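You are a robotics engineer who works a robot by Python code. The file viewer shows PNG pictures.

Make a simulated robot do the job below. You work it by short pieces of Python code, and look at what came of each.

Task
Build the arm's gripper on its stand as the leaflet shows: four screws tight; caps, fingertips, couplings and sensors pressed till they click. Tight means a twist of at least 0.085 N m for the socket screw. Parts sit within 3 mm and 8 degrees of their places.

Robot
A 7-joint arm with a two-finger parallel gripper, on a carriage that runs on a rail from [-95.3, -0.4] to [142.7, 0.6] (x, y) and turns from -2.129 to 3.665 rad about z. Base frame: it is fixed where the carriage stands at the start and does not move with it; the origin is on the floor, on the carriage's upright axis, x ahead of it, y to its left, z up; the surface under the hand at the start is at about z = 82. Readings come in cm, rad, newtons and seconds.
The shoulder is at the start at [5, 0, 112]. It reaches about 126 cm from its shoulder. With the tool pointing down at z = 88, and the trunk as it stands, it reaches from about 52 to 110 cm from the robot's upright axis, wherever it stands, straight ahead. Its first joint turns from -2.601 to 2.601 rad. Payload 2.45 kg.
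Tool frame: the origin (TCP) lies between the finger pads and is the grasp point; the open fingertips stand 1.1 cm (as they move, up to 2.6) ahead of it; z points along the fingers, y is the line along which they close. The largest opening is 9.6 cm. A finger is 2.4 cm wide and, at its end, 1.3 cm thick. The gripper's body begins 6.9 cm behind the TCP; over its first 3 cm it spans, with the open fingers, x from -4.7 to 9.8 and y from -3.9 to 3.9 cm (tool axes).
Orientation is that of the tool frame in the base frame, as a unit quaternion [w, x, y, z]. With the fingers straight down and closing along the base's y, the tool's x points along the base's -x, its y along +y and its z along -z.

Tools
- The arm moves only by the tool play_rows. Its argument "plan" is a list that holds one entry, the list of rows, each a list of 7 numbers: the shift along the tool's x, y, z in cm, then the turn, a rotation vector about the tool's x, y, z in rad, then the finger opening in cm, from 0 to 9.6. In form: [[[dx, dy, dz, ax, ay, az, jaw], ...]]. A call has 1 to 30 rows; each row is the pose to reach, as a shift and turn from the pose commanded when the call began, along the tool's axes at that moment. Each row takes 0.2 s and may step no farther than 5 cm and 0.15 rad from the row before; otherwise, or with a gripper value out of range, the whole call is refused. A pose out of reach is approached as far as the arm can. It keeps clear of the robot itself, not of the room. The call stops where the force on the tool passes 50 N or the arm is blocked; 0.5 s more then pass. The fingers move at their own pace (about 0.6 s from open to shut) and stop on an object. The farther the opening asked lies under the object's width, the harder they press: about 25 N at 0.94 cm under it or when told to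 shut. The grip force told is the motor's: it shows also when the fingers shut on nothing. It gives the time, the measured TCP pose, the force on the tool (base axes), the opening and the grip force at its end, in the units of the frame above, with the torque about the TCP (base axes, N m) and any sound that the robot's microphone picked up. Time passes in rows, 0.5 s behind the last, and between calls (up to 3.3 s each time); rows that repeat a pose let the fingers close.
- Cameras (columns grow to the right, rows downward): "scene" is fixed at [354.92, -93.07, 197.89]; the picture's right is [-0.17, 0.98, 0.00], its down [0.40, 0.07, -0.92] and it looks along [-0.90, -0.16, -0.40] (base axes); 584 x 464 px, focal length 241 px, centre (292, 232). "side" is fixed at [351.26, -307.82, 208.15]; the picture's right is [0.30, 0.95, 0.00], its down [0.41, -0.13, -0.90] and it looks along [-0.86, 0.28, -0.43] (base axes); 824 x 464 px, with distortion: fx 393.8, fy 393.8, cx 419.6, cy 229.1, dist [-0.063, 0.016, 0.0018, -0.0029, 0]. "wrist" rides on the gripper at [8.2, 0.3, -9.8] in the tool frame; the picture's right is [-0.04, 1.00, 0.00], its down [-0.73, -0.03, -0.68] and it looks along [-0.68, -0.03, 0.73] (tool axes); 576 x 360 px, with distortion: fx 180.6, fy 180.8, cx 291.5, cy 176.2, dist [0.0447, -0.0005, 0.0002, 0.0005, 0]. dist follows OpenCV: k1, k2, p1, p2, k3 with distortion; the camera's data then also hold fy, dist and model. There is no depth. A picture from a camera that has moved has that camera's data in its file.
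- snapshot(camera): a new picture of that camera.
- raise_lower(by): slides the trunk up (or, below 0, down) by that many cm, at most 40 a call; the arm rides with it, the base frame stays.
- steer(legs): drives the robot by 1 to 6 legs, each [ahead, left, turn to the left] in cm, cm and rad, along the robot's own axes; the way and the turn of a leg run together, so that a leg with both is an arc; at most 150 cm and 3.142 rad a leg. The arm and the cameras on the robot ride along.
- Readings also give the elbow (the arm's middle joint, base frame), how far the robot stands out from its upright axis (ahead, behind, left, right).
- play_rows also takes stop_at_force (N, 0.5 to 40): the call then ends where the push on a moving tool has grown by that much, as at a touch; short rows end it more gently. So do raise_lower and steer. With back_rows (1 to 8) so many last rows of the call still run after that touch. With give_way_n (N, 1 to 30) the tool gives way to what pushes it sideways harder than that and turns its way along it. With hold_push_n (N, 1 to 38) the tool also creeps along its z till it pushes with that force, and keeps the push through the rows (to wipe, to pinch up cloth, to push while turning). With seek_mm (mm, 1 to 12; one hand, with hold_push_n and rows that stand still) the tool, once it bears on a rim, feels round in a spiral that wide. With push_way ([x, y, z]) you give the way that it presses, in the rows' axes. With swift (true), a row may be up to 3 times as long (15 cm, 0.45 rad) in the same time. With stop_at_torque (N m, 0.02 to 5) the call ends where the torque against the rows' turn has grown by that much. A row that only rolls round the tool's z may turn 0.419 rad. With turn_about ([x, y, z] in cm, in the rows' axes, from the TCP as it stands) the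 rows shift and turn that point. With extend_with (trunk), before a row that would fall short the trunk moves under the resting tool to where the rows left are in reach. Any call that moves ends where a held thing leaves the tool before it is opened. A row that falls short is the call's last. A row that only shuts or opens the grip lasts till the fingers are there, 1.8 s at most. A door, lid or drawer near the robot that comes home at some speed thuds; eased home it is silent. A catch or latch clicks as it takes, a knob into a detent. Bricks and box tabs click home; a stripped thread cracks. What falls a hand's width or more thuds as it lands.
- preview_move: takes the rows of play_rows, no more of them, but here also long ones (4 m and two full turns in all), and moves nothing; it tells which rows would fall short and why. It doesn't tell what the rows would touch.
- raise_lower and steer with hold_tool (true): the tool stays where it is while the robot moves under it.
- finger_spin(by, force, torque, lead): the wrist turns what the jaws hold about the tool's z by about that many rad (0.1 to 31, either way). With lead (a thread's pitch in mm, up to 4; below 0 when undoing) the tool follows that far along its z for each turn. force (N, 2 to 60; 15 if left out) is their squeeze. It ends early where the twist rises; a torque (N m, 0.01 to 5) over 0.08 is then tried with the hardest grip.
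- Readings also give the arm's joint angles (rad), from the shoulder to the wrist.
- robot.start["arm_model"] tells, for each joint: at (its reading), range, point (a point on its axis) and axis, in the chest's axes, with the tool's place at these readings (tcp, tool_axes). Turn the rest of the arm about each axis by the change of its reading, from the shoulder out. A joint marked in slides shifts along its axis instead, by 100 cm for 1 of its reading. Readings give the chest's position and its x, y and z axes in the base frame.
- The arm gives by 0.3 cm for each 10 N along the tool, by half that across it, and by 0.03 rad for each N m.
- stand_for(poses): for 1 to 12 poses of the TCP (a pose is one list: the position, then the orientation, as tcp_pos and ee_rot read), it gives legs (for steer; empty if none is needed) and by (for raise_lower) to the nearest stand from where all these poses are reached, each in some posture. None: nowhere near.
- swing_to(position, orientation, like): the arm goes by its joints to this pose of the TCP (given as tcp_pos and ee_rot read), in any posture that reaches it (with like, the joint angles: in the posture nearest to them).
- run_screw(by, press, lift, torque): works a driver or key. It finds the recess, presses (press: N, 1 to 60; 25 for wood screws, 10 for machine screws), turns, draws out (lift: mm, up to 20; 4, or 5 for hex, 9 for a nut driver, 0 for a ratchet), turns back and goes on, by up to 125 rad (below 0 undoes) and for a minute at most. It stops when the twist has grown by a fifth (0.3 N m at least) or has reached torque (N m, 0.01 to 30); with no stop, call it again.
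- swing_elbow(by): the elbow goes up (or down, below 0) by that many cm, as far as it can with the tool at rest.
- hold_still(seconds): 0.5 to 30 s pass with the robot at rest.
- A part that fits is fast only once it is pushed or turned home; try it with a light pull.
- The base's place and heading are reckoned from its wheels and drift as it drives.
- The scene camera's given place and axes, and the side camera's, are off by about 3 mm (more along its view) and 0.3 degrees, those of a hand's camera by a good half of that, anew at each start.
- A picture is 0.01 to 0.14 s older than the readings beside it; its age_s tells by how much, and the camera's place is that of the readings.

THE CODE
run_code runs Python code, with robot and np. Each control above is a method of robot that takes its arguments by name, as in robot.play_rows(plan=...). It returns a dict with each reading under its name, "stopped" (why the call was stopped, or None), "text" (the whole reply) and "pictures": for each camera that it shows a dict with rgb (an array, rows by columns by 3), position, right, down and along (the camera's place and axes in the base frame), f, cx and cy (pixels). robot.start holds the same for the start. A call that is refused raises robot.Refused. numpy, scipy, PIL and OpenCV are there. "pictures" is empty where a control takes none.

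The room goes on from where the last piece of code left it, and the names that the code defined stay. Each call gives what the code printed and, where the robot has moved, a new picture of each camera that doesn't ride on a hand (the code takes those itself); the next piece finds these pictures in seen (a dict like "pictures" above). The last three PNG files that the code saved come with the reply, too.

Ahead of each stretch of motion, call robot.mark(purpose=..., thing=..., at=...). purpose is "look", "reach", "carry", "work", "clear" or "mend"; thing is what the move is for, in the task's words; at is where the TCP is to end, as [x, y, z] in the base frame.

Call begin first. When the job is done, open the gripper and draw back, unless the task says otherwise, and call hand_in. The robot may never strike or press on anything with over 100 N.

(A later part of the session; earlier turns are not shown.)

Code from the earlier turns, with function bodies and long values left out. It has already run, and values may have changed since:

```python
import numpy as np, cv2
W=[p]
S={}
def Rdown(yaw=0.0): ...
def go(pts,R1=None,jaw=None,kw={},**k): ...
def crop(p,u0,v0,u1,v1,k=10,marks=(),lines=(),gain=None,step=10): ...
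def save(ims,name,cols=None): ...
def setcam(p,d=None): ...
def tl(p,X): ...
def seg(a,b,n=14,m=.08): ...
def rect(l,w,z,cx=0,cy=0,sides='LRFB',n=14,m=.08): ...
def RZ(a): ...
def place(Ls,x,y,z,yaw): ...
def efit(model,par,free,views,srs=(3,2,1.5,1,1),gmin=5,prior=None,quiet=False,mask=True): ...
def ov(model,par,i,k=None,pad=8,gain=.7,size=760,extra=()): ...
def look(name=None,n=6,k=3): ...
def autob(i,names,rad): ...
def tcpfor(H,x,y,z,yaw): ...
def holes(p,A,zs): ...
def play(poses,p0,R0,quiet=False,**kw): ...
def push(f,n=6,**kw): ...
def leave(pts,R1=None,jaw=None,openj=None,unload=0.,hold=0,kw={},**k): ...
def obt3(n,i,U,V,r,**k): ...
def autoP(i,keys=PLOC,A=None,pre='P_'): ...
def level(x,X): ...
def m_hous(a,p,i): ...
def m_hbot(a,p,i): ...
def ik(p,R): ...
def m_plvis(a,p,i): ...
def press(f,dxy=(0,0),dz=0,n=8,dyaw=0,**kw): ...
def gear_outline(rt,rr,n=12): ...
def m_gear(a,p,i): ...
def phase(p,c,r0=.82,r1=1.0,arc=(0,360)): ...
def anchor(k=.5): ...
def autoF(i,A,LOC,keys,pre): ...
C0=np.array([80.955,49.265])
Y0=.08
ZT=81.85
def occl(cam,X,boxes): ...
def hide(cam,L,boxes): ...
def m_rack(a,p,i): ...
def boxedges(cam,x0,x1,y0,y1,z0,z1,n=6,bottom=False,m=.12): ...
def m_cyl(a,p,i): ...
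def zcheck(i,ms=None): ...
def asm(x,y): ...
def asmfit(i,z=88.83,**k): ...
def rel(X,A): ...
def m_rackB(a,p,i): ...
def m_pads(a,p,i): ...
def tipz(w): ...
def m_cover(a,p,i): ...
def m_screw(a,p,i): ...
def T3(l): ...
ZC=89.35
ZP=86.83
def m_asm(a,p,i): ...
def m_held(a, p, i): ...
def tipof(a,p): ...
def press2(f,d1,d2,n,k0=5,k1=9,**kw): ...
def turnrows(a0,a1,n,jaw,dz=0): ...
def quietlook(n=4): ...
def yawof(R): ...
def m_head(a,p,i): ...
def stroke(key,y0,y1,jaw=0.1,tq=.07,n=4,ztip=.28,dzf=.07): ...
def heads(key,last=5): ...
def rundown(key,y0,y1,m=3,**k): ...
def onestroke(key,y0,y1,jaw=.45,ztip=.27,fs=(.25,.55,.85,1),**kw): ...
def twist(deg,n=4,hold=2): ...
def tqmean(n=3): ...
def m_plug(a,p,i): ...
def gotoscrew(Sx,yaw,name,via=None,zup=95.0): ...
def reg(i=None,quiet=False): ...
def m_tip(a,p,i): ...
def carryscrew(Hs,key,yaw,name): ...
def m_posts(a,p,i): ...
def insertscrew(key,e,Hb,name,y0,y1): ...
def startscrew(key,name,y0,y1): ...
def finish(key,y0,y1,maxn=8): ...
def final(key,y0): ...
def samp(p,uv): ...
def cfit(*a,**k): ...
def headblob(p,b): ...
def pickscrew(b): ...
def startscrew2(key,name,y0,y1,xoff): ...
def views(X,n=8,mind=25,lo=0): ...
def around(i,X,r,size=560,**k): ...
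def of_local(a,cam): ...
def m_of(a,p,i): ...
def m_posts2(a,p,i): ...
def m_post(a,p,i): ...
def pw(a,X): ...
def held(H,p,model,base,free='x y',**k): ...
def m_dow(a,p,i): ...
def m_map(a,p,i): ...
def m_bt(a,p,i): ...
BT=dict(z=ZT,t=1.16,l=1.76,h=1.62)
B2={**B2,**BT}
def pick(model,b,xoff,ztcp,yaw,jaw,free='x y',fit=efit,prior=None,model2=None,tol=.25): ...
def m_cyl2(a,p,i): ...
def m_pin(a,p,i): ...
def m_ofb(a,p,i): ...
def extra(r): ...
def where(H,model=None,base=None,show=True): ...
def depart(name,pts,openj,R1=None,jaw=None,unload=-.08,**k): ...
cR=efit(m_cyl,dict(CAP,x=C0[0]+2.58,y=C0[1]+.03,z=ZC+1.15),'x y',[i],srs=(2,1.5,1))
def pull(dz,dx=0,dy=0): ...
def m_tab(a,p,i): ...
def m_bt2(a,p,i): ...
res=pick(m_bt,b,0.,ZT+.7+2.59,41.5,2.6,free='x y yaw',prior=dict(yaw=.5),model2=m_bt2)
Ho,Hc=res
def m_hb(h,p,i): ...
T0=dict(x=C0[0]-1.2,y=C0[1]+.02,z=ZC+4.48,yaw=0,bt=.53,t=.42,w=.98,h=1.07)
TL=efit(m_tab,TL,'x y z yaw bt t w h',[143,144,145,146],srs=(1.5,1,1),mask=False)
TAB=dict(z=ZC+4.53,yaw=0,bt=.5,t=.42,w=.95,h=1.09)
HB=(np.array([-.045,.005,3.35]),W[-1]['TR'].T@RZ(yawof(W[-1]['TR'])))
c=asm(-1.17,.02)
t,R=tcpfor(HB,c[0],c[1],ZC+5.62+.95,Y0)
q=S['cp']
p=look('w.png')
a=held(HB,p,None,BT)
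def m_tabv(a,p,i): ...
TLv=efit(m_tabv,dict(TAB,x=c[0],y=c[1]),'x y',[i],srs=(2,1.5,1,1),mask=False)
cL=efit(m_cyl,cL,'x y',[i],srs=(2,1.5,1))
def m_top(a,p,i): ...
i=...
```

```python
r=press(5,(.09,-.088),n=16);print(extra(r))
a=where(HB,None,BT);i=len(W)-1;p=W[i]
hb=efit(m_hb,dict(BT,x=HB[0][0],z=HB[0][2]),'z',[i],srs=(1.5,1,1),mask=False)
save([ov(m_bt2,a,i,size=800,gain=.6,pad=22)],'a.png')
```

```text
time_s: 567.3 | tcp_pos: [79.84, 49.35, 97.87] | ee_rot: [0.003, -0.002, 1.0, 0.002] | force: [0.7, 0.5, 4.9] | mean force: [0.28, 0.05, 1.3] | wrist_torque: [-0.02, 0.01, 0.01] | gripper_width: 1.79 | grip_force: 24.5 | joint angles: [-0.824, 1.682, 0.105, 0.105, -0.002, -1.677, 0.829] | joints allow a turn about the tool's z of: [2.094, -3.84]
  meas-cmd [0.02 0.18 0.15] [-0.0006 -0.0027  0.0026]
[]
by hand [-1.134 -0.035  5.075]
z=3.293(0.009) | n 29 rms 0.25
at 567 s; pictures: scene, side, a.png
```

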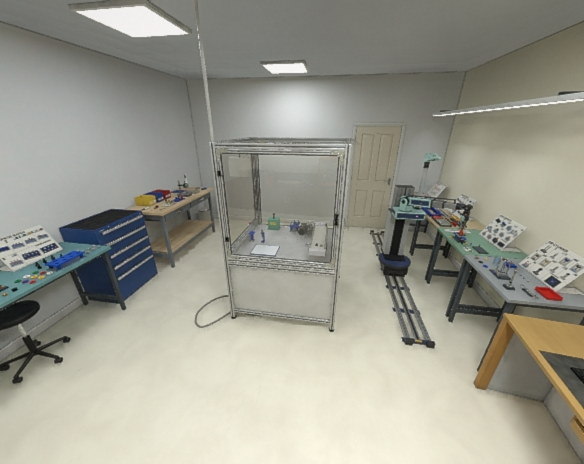

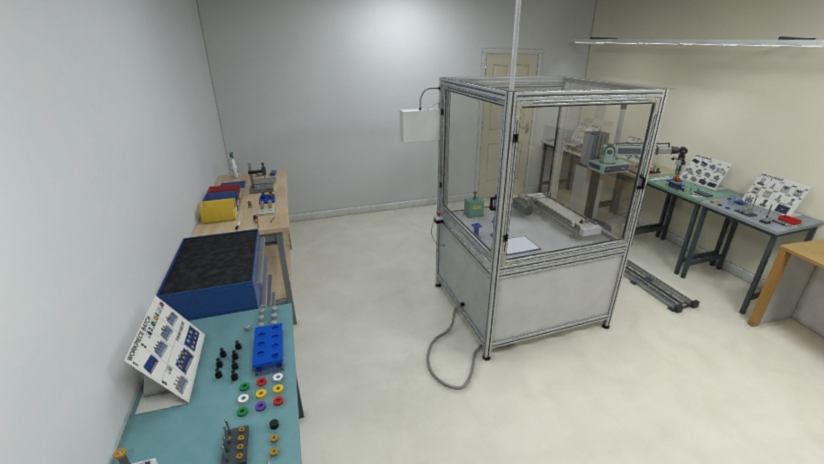

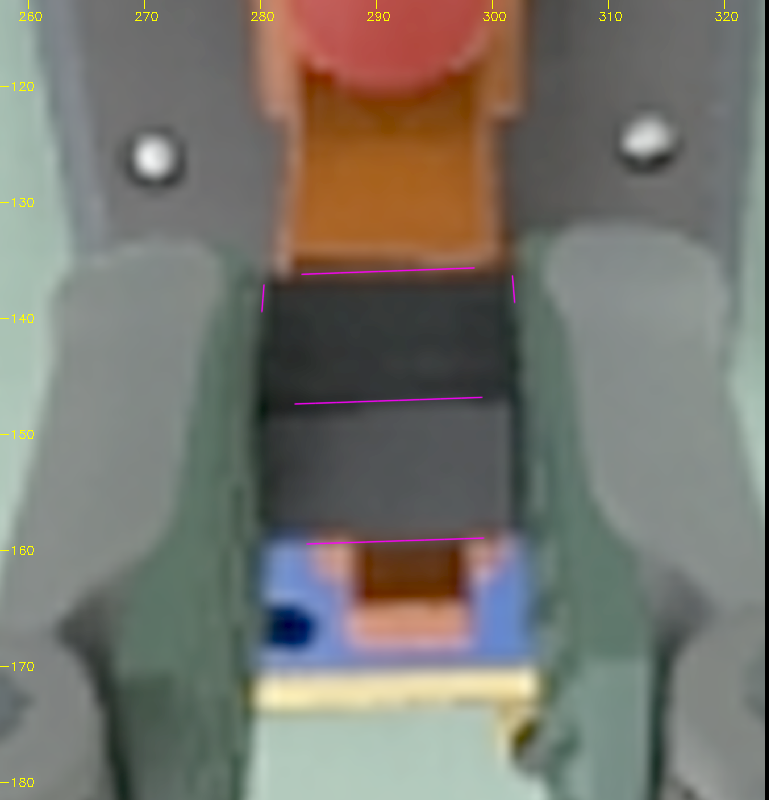

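```python
robot.mark(purpose="work",thing="black fingertip",at=[S['p'][0],S['p'][1],ZC+4.515+3.35])
r=press(12,(0,0),n=6);print(extra(r))
a=where(HB,None,BT);i=len(W)-1;p=W[i]
hb=efit(m_hb,dict(BT,x=HB[0][0],z=HB[0][2]),'z',[i],srs=(1.5,1,1),mask=False)
save([ov(m_bt2,a,i,size=800,gain=.6,pad=22)],'a.png')
```

```text
time_s: 568.9 | tcp_pos: [79.86, 49.19, 97.25] | ee_rot: [0.003, -0.002, 1.0, 0.002] | force: [0.6, 0.4, 5.8] | mean force: [0.9, 0.29, 6.45] | wrist_torque: [0.04, 0.0, -0.02] | gripper_width: 1.79 | grip_force: 24.8 | joint angles: [-0.824, 1.676, 0.103, 0.103, 0.0, -1.669, 0.829] | joints allow a turn about the tool's z of: [2.094, -3.84] | heard: snap
  meas-cmd [0.04 0.02 0.36] [-0.0006 -0.0027  0.0026]
['heard: snap']
by hand [-1.156 -0.058  4.58 ]
z=3.287(0.010) | n 30 rms 0.31
at 569 s; pictures: scene, side, a.png
```

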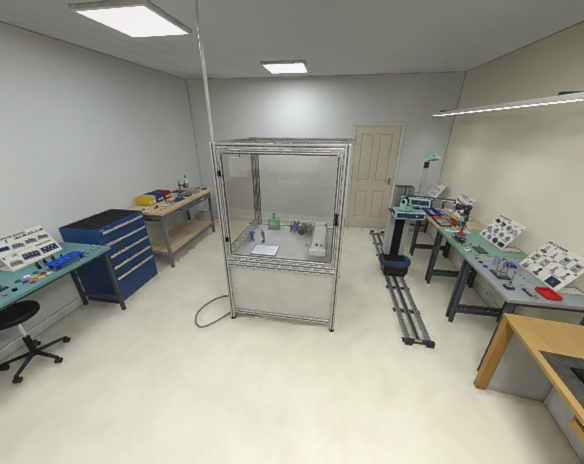

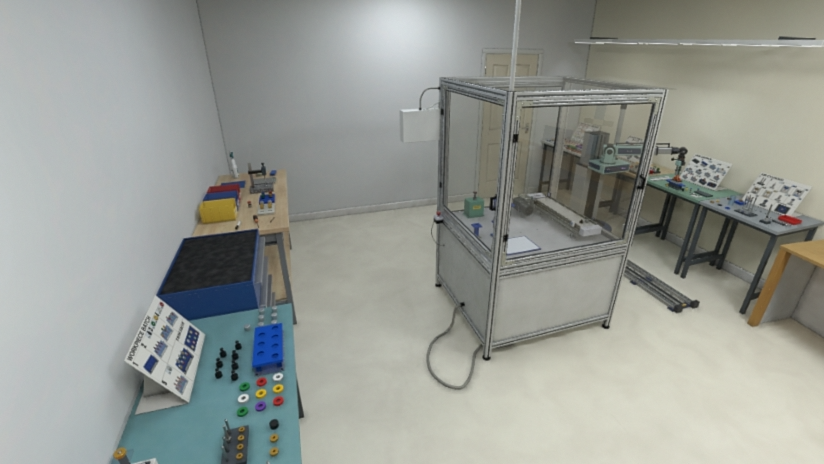

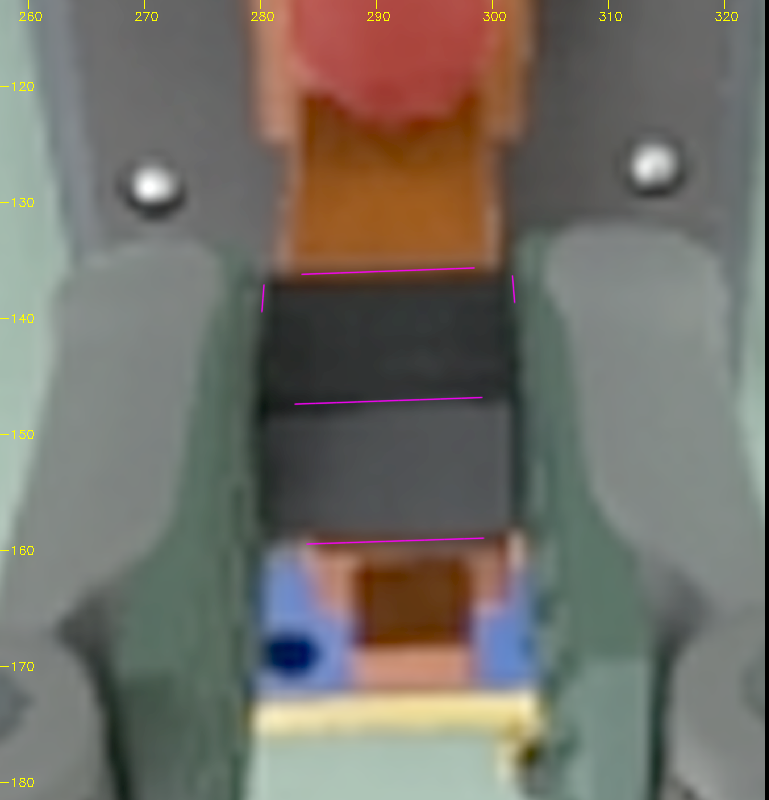

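```python
r=press(10,(0,.03),n=3);print(extra(r))
a=where(HB,None,BT)
r=pull(.03*r['force'][2]+.22)
a=where(HB,None,BT);i=len(W)-1
save([crop(W[k],258,108,325,182,9,gain=.6) for k in (-3,-2,-1)],'a.png')
```

```text
time_s: 569.7 | tcp_pos: [79.8, 49.37, 97.16] | ee_rot: [0.003, -0.001, 1.0, 0.002] | force: [0.9, -0.1, 7.5] | mean force: [0.89, 0.02, 7.2] | wrist_torque: [-0.04, -0.02, 0.01] | gripper_width: 1.79 | grip_force: 24.9 | joint angles: [-0.824, 1.672, 0.105, 0.105, -0.002, -1.669, 0.829] | joints allow a turn about the tool's z of: [2.094, -3.84]
  meas-cmd [-0.02  0.17  0.3 ] [-0.0006 -0.0027  0.0006]
[]
by hand [-1.131 -0.02   4.452]
pull F [0.8, 1.3, 0.0] tcp [79.79, 49.38, 97.19] [] None
by hand [-1.126 -0.009  4.451]
at 570 s; pictures: scene, side, a.png
```

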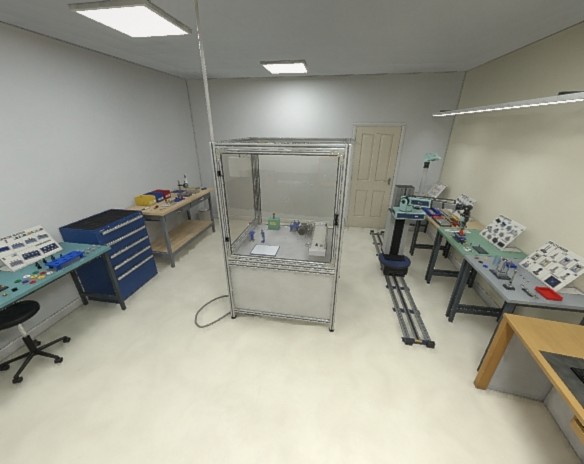

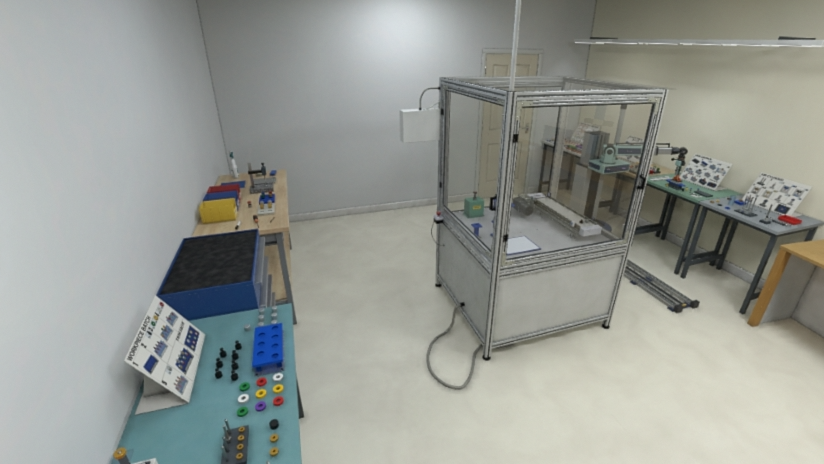

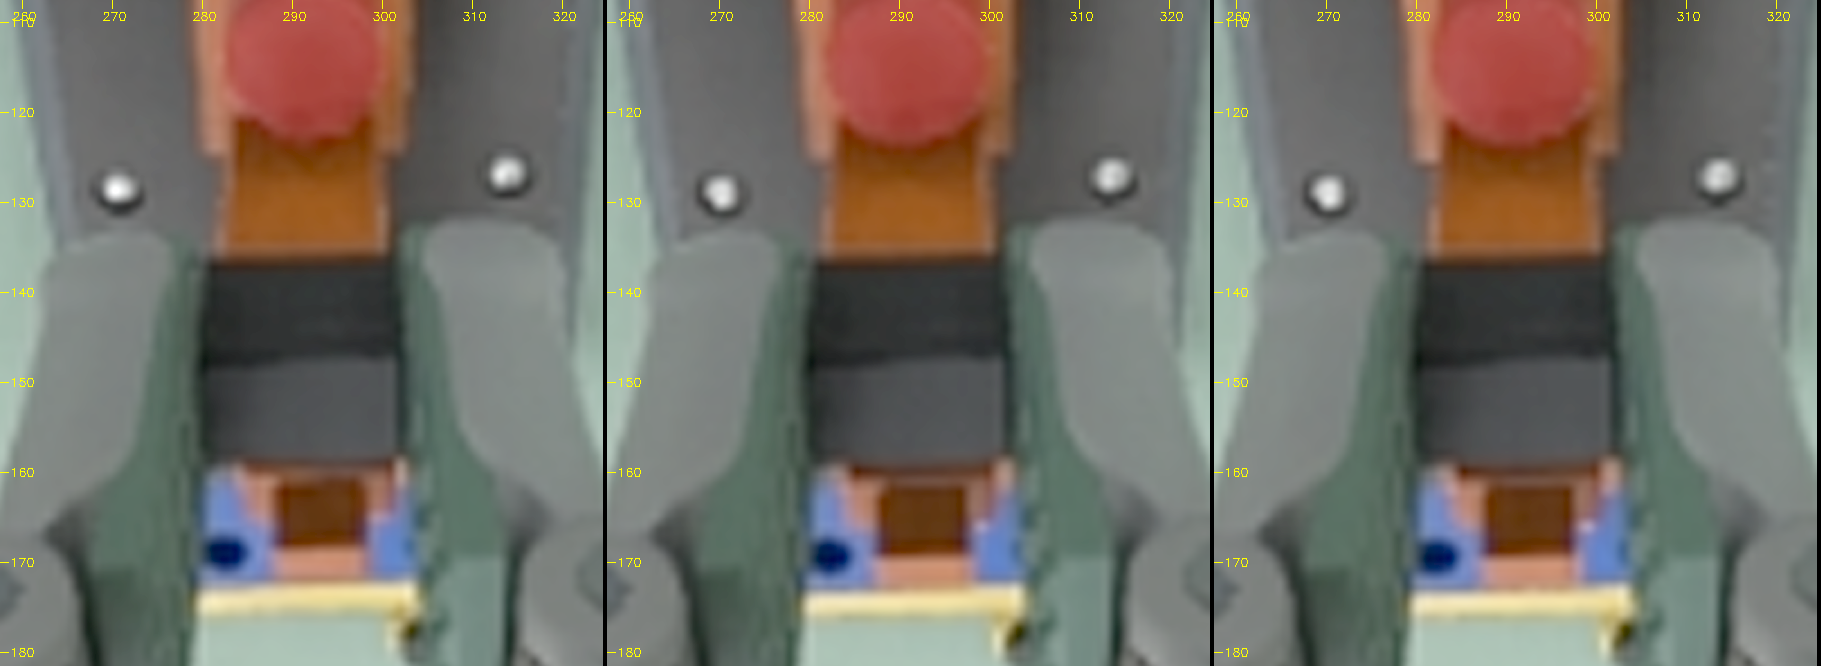

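```python
r=pull(.15)
a=where(HB,None,BT)
```

```text
pull F [-0.7, 0.6, -1.6] tcp [79.8, 49.48, 97.29] [] None
by hand [-1.145 -0.024  4.551]
at 571 s; pictures: scene, side
```

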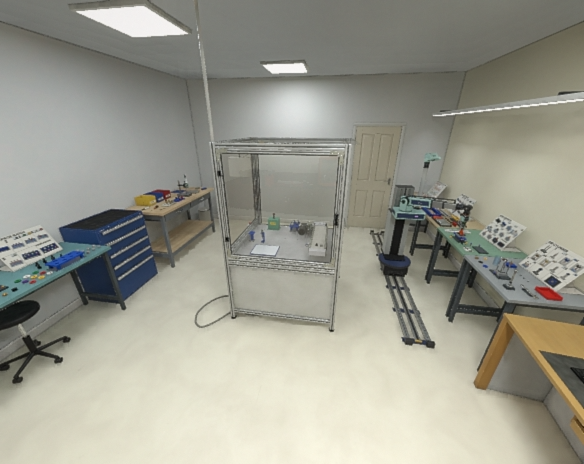

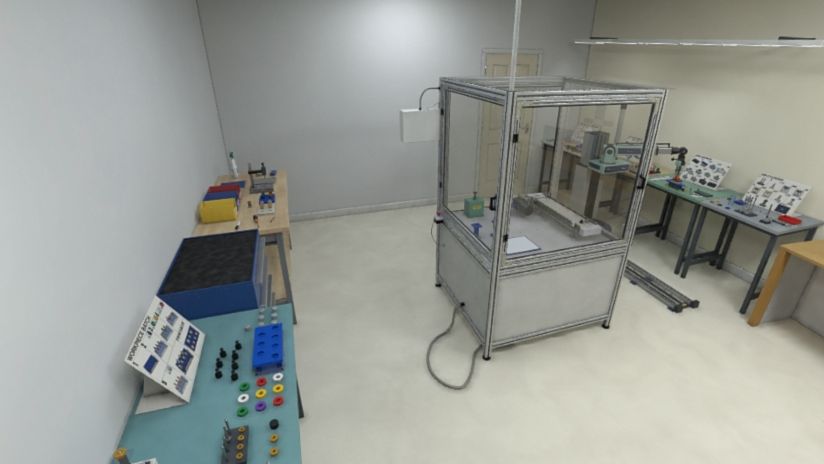

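```python
def shift(i,j,u0,v0,u1,v1):
    A=W[i]['rgb'][v0:v1,u0:u1].astype(np.float32).mean(2);B=W[j]['rgb'][v0:v1,u0:u1].astype(np.float32).mean(2)
    A=(A-A.mean())/A.std();B=(B-B.mean())/B.std()
    M=np.eye(2,3,dtype=np.float32);cc,M=cv2.findTransformECC(A,B,M,cv2.MOTION_TRANSLATION,(3,100,1e-6),None,1);return M[:,2].round(2)
for nm,box in dict(cap=(280,95,303,127),dowel=(264,122,277,134),screw=(258,85,276,103),rtab=(284,161,302,171),plate=(255,5,325,40)).items():
    print(nm,shift(-2,-1,*box))
save([crop(W[k],250,80,330,182,8,gain=.6) for k in (-2,-1)],'a.png')
```

```text
cap [0.   0.52]
dowel [ 0.03 -0.42]
screw [ 0.22 -0.26]
rtab [ 0.22 -0.65]
plate [-0.02  0.09]
at 571 s; pictures: a.png
```

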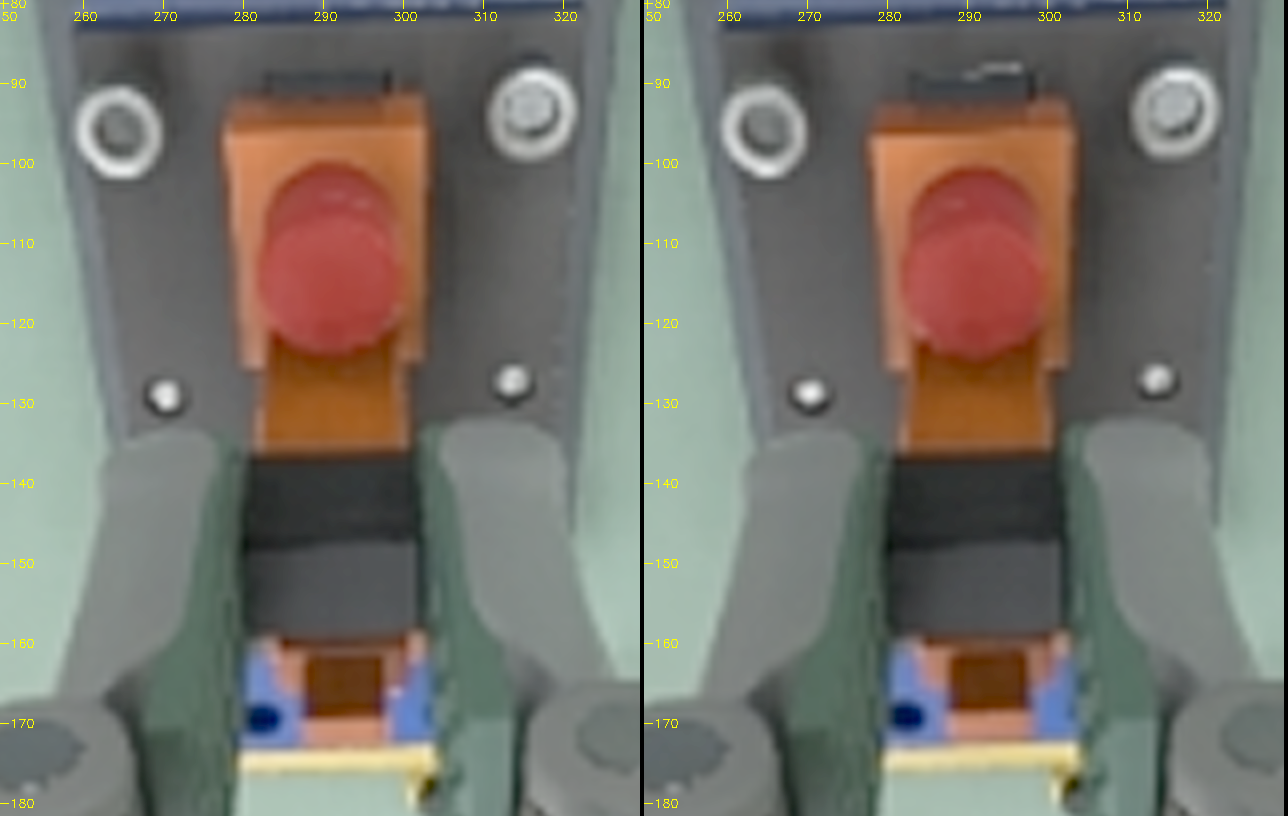

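```python
q=S['cp'].copy();yb=B2['yaw']+180;t=np.array([B2['x'],B2['y'],0])+Rdown(yb)@[.65,0,0];t[2]=ZT+.7+2.59
robot.mark(purpose="clear",thing="black fingertip",at=[q[0],q[1],99.3])
leave([[q[0],q[1],99.3]],openj=2.8,v=2.5,unload=-.15)
p=quietlook();anchor(.5);i=len(W)-1
bL=efit(m_bt,dict(BT,x=C0[0]-1.15,y=C0[1],z=ZC+4.51,yaw=0),'x y yaw',[i],srs=(2,1.5,1));print('tip',bL['x']-C0[0],bL['y']-C0[1]);im=ov(m_bt,bL,i,size=600,gain=.6,pad=20)
robot.mark(purpose="reach",thing="black fingertip",at=t.tolist());q=S['cp'].copy()
go([[t[0]-1,t[1]+.2,99.6],[t[0],t[1],90.0]],Rdown(yb),jaw=2.7,rad=5,rs=(.02,.95),w=.148)
p=look('w.png');i=len(W)-1;reg()
b=efit(m_bt,dict(B2,yaw=yb),'x y yaw',[i],srs=(2,1.5,1));save([im,ov(m_bt,b,i,size=600,gain=.6,pad=15)],'a.png')
for nm,X in dict(plate_corner=[*asm(9.4,-2.9),ZP],sensor=[92.96,51.18,85]).items(): print(nm,(Rdown(yb).T@(np.array(X)-t)).round(2))
```

```text
time_s: 572.3 | tcp_pos: [79.71, 49.5, 99.32] | ee_rot: [0.002, -0.002, 1.0, 0.002] | force: [-0.3, 0.0, 0.4] | wrist_torque: [0.02, 0.01, -0.01] | gripper_width: 2.74 | grip_force: 0.1 | joint angles: [-0.826, 1.705, 0.106, 0.106, 0.0, -1.7, 0.831] | joints allow a turn about the tool's z of: [2.094, -3.84]
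  meas-cmd [-0.11  0.3   0.02] [-0.0006 -0.0007  0.0026]
x=79.903(0.008) y=49.255(0.006) yaw=1.452(0.705) | n 47 rms 0.30
tip -1.0518979045905184 -0.009536701222053523
time_s: 577.1 | tcp_pos: [92.94, 46.81, 89.95] | ee_rot: [0.001, 0.952, -0.305, -0.001] | force: [-0.4, 0.4, -1.1] | wrist_torque: [-0.01, 0.01, 0.04] | gripper_width: 2.74 | grip_force: 0.1 | joint angles: [-0.67, 1.566, 0.141, 0.141, 0.002, -1.569, -1.845] | joints allow a turn about the tool's z of: [4.712, -1.047]
  meas-cmd [ 0.12 -0.03 -0.05] [-0.0013  0.0025 -0.006 ]
W 155 sd 1.38
  T [92.968 46.743 89.97 ] rot [  0.17   0.21 144.57] T-cmd [ 0.15  -0.102 -0.03 ]
x=81.101(0.028) y=49.282(0.025) z=89.345(0.033) yaw=0.093(0.058) | n 37 rms 0.15
x=92.288(0.006) y=47.206(0.006) yaw=145.035(0.628) | n 48 rms 0.15
plate_corner [-1.74  1.8  -1.69]
sensor [-2.38 -3.63  0.14]
at 577 s; pictures: scene, side, w.png, a.png
```

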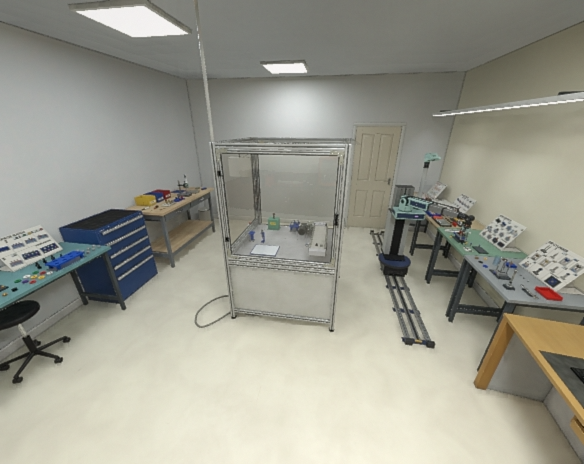

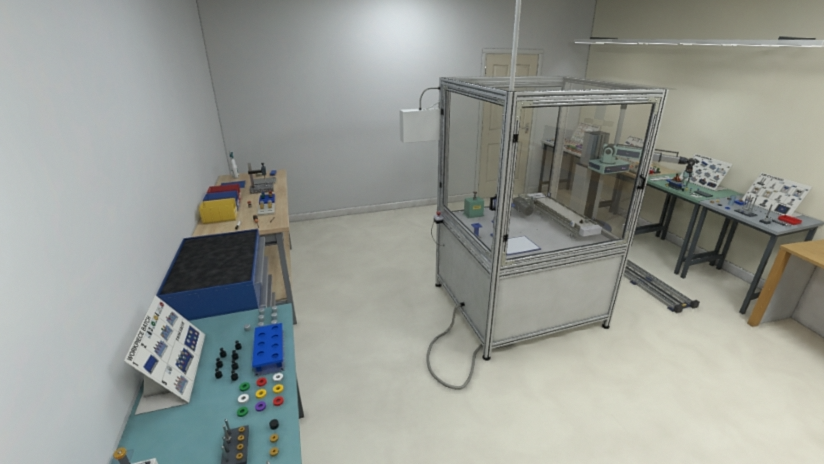

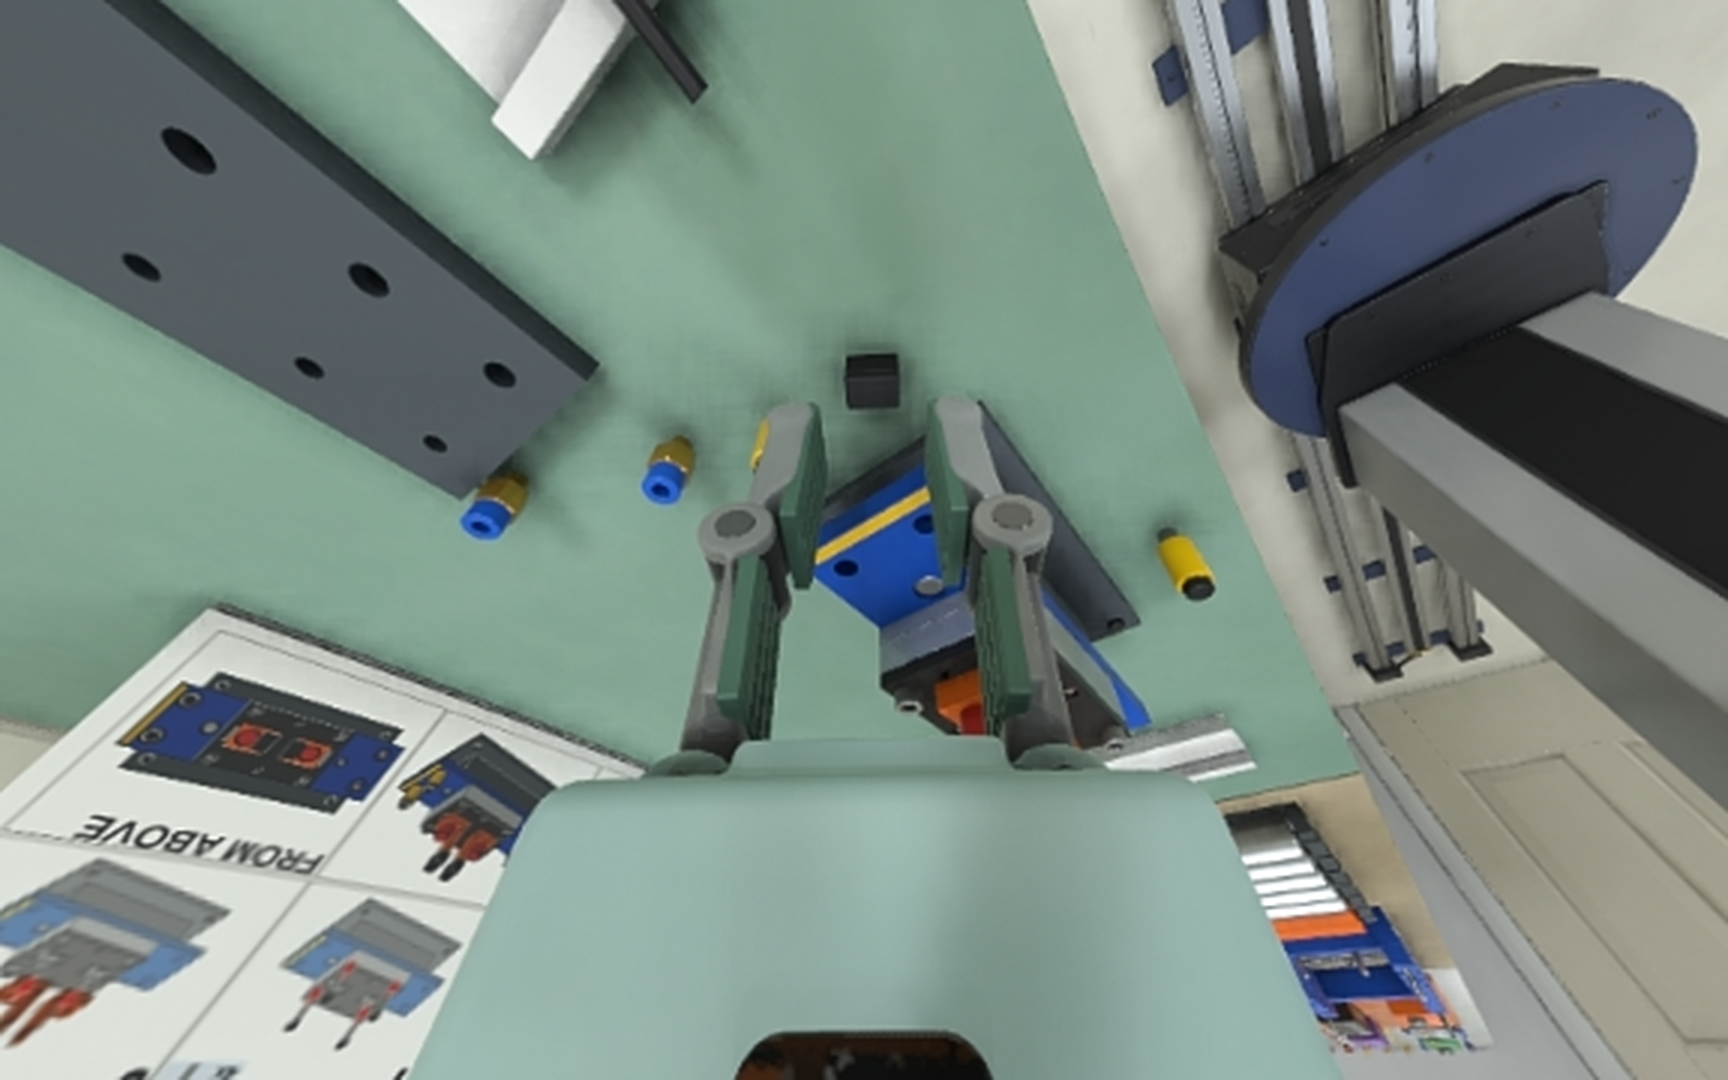

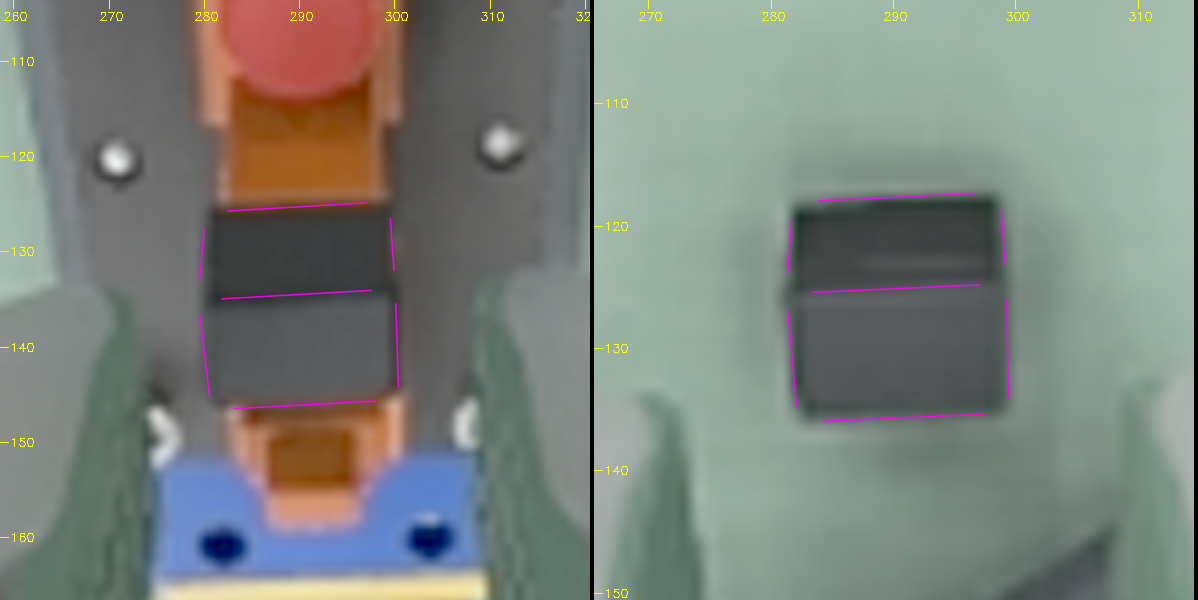

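```python
def m_bt3(a,p,i): return m_bt2(a,p,i)[:3]
res=pick(m_bt,b,.66,ZT+.78+2.59,144.9,2.6,free='x y',model2=m_bt3,prior=dict(x=.3,y=.3))
Ho,Hc=res
hb=efit(m_hb,dict(BT,x=Ho[0][0],z=Ho[0][2]),'x',[len(W)-1],srs=(1.5,1,1),mask=False)
hb0=efit(m_hb,dict(BT,x=Ho[0][0],z=Ho[0][2]),'x',[len(W)-2],srs=(1.5,1,1),mask=False)
```

```text
time_s: 578.7 | tcp_pos: [92.74, 47.14, 85.26] | ee_rot: [-0.001, 0.954, -0.301, 0.001] | force: [0.4, 0.0, -0.3] | wrist_torque: [0.01, -0.02, -0.01] | gripper_width: 2.64 | grip_force: 0.1 | joint angles: [-0.674, 1.503, 0.143, 0.143, -0.002, -1.499, -1.847] | joints allow a turn about the tool's z of: [4.712, -1.047]
  meas-cmd [-0.09  0.25  0.03] [ 0.0003 -0.001  -0.0008]
W 156 sd 1.27
  T [92.844 46.97  85.239] rot [ -0.19  -0.1  144.95] T-cmd [0.012 0.079 0.007]
x=92.385(0.006) y=47.310(0.006) | n 48 rms 0.23
open [-0.5783877  -0.00796364  3.38814439]
time_s: 579.3 | tcp_pos: [92.74, 47.14, 85.22] | ee_rot: [-0.001, 0.954, -0.301, 0.001] | force: [-1.4, 0.8, 0.9] | mean force: [0.06, 0.04, 0.07] | wrist_torque: [-0.02, -0.03, 0.01] | gripper_width: 1.77 | grip_force: 24.7 | joint angles: [-0.674, 1.501, 0.143, 0.143, -0.002, -1.499, -1.847] | joints allow a turn about the tool's z of: [4.712, -1.047]
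  meas-cmd [-0.09  0.25 -0.01] [ 0.0003 -0.001  -0.0008]
W 157 sd 1.22
  T [92.85  46.974 85.199] rot [ -0.2   -0.1  144.95] T-cmd [ 0.017  0.084 -0.034]
x=92.354(0.171) y=47.330(0.245) | n 30 rms 0.19
shut [-0.61695142  0.00031522  3.3475599 ]
x=-0.643(0.006) | n 30 rms 0.18
x=-0.577(0.005) | n 30 rms 0.17
at 579 s; pictures: scene, side, w.png, a.png
```

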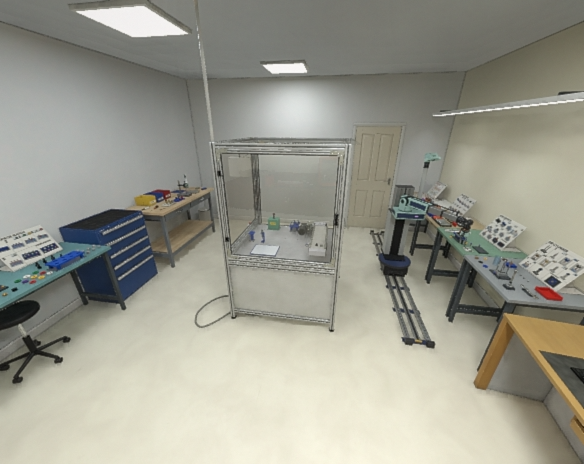

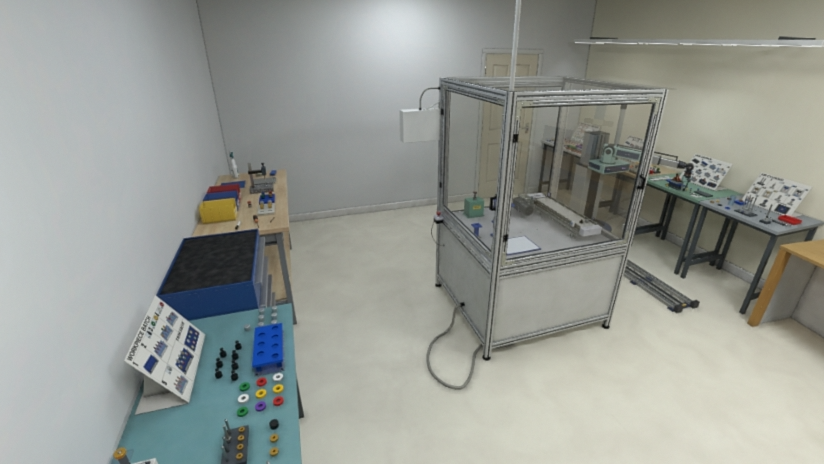

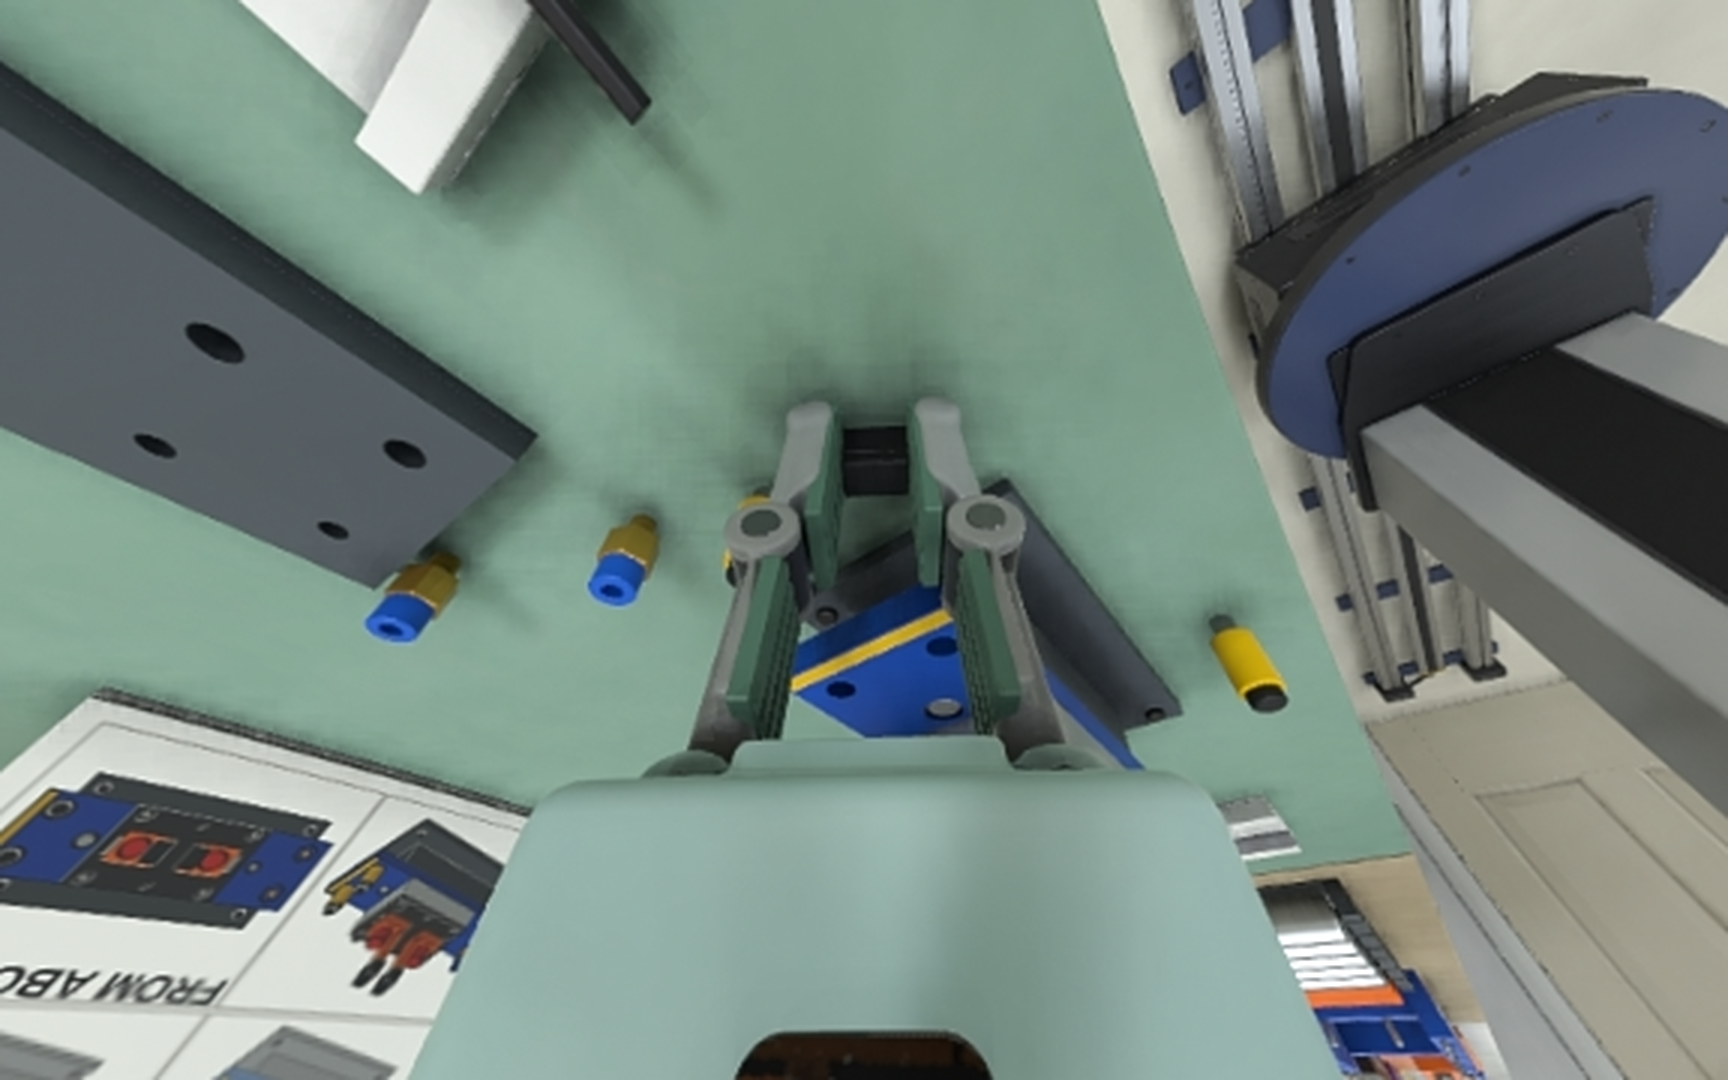

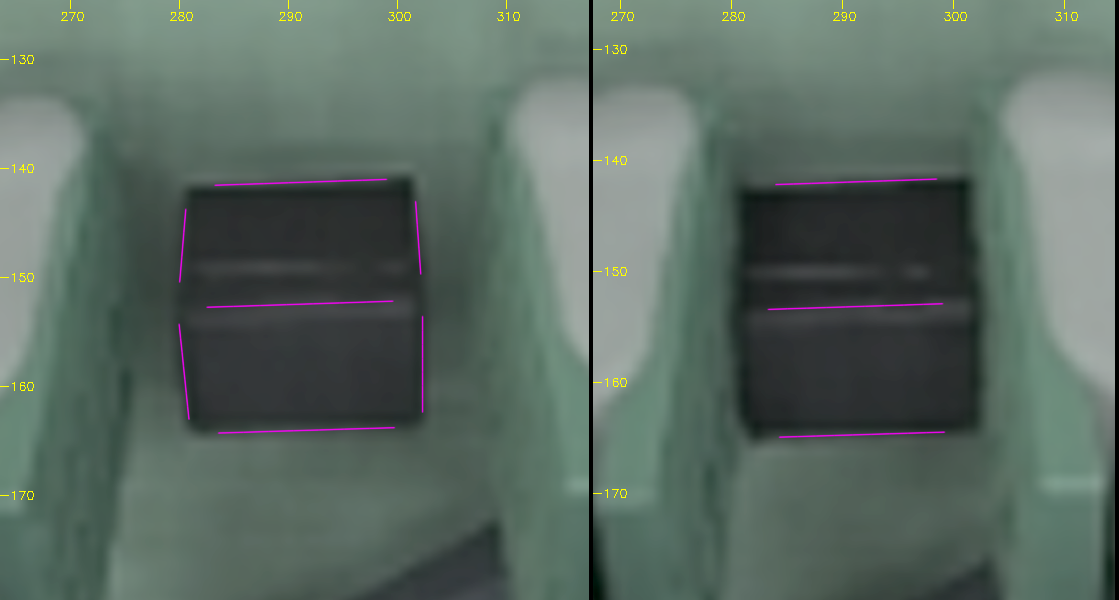

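```python
TAB['z']=ZC+4.515
HB=(np.array([-.615,0.,3.352]),W[-1]['TR'].T@RZ(yawof(W[-1]['TR'])))
c=asm(1.12,.04);t,R=tcpfor(HB,c[0],c[1],ZC+5.605+1.3,180+Y0);print(t,yawof(R))
robot.mark(purpose="carry",thing="black fingertip",at=[t[0],t[1],ZC+4.515+3.35])
anchor(.4);q=S['cp']
go([[q[0]+.2,q[1]-.15,95],[t[0]+3,t[1]-.5,100.2],t],R,rad=4,v=3,rs=(.3,.9),w=.148)
p=look('w.png');i=len(W)-1;reg()
hb=efit(m_hb,dict(BT,x=HB[0][0],z=HB[0][2]),'x',[i],srs=(1.5,1,1),mask=False)
a=held(HB,p,None,BT);print({k:round(a[k],3) for k in('x','y','z','yaw')})
TRv=efit(m_tabv,dict(TAB,x=c[0],y=c[1]),'x y',[i],srs=(2,1.5,1,1),mask=False)
cR=efit(m_cyl,cR,'x y',[i],srs=(2,1.5,1));print('cap',cR['x']-C0[0],cR['y']-C0[1])
save([ov(m_bt2,a,i,size=900,gain=.6,pad=18,extra=m_tabv(TRv,p,i)),ov(m_bt2,a,i,size=900,gain=.6,pad=18,extra=m_tabv(TRv,p,i)[5:6])],'b.png')
```

```text
[82.68302739 49.30066508 99.60825628] -179.91991855183704
time_s: 582.0 | tcp_pos: [82.79, 49.41, 99.67] | ee_rot: [-0.001, 1.0, 0.003, 0.001] | force: [0.0, -0.7, 0.2] | wrist_torque: [0.03, -0.04, -0.03] | gripper_width: 1.77 | grip_force: 24.8 | joint angles: [-0.792, 1.707, 0.115, 0.115, -0.002, -1.703, -2.347] | joints allow a turn about the tool's z of: [5.236, -0.524]
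  meas-cmd [0.11 0.11 0.06] [-0.      0.0001  0.0046]
W 158 sd 1.09
  T [82.89  49.342 99.622] rot [   0.23    0.16 -179.72] T-cmd [0.207 0.042 0.014]
x=81.009(0.008) y=49.392(0.006) z=89.245(0.022) yaw=0.052(0.046) | n 86 rms 0.24
x=-0.625(0.006) | n 27 rms 0.19
{'x': np.float64(82.23), 'y': np.float64(49.219), 'z': np.float64(96.374), 'yaw': np.float64(-179.719)}
x=82.067(0.010) y=49.227(0.006) | n 40 rms 0.20
x=83.546(0.009) y=49.249(0.008) | n 30 rms 0.20
cap 2.5914700642818786 -0.015678207724377557
at 582 s; pictures: scene, side, w.png, b.png
```

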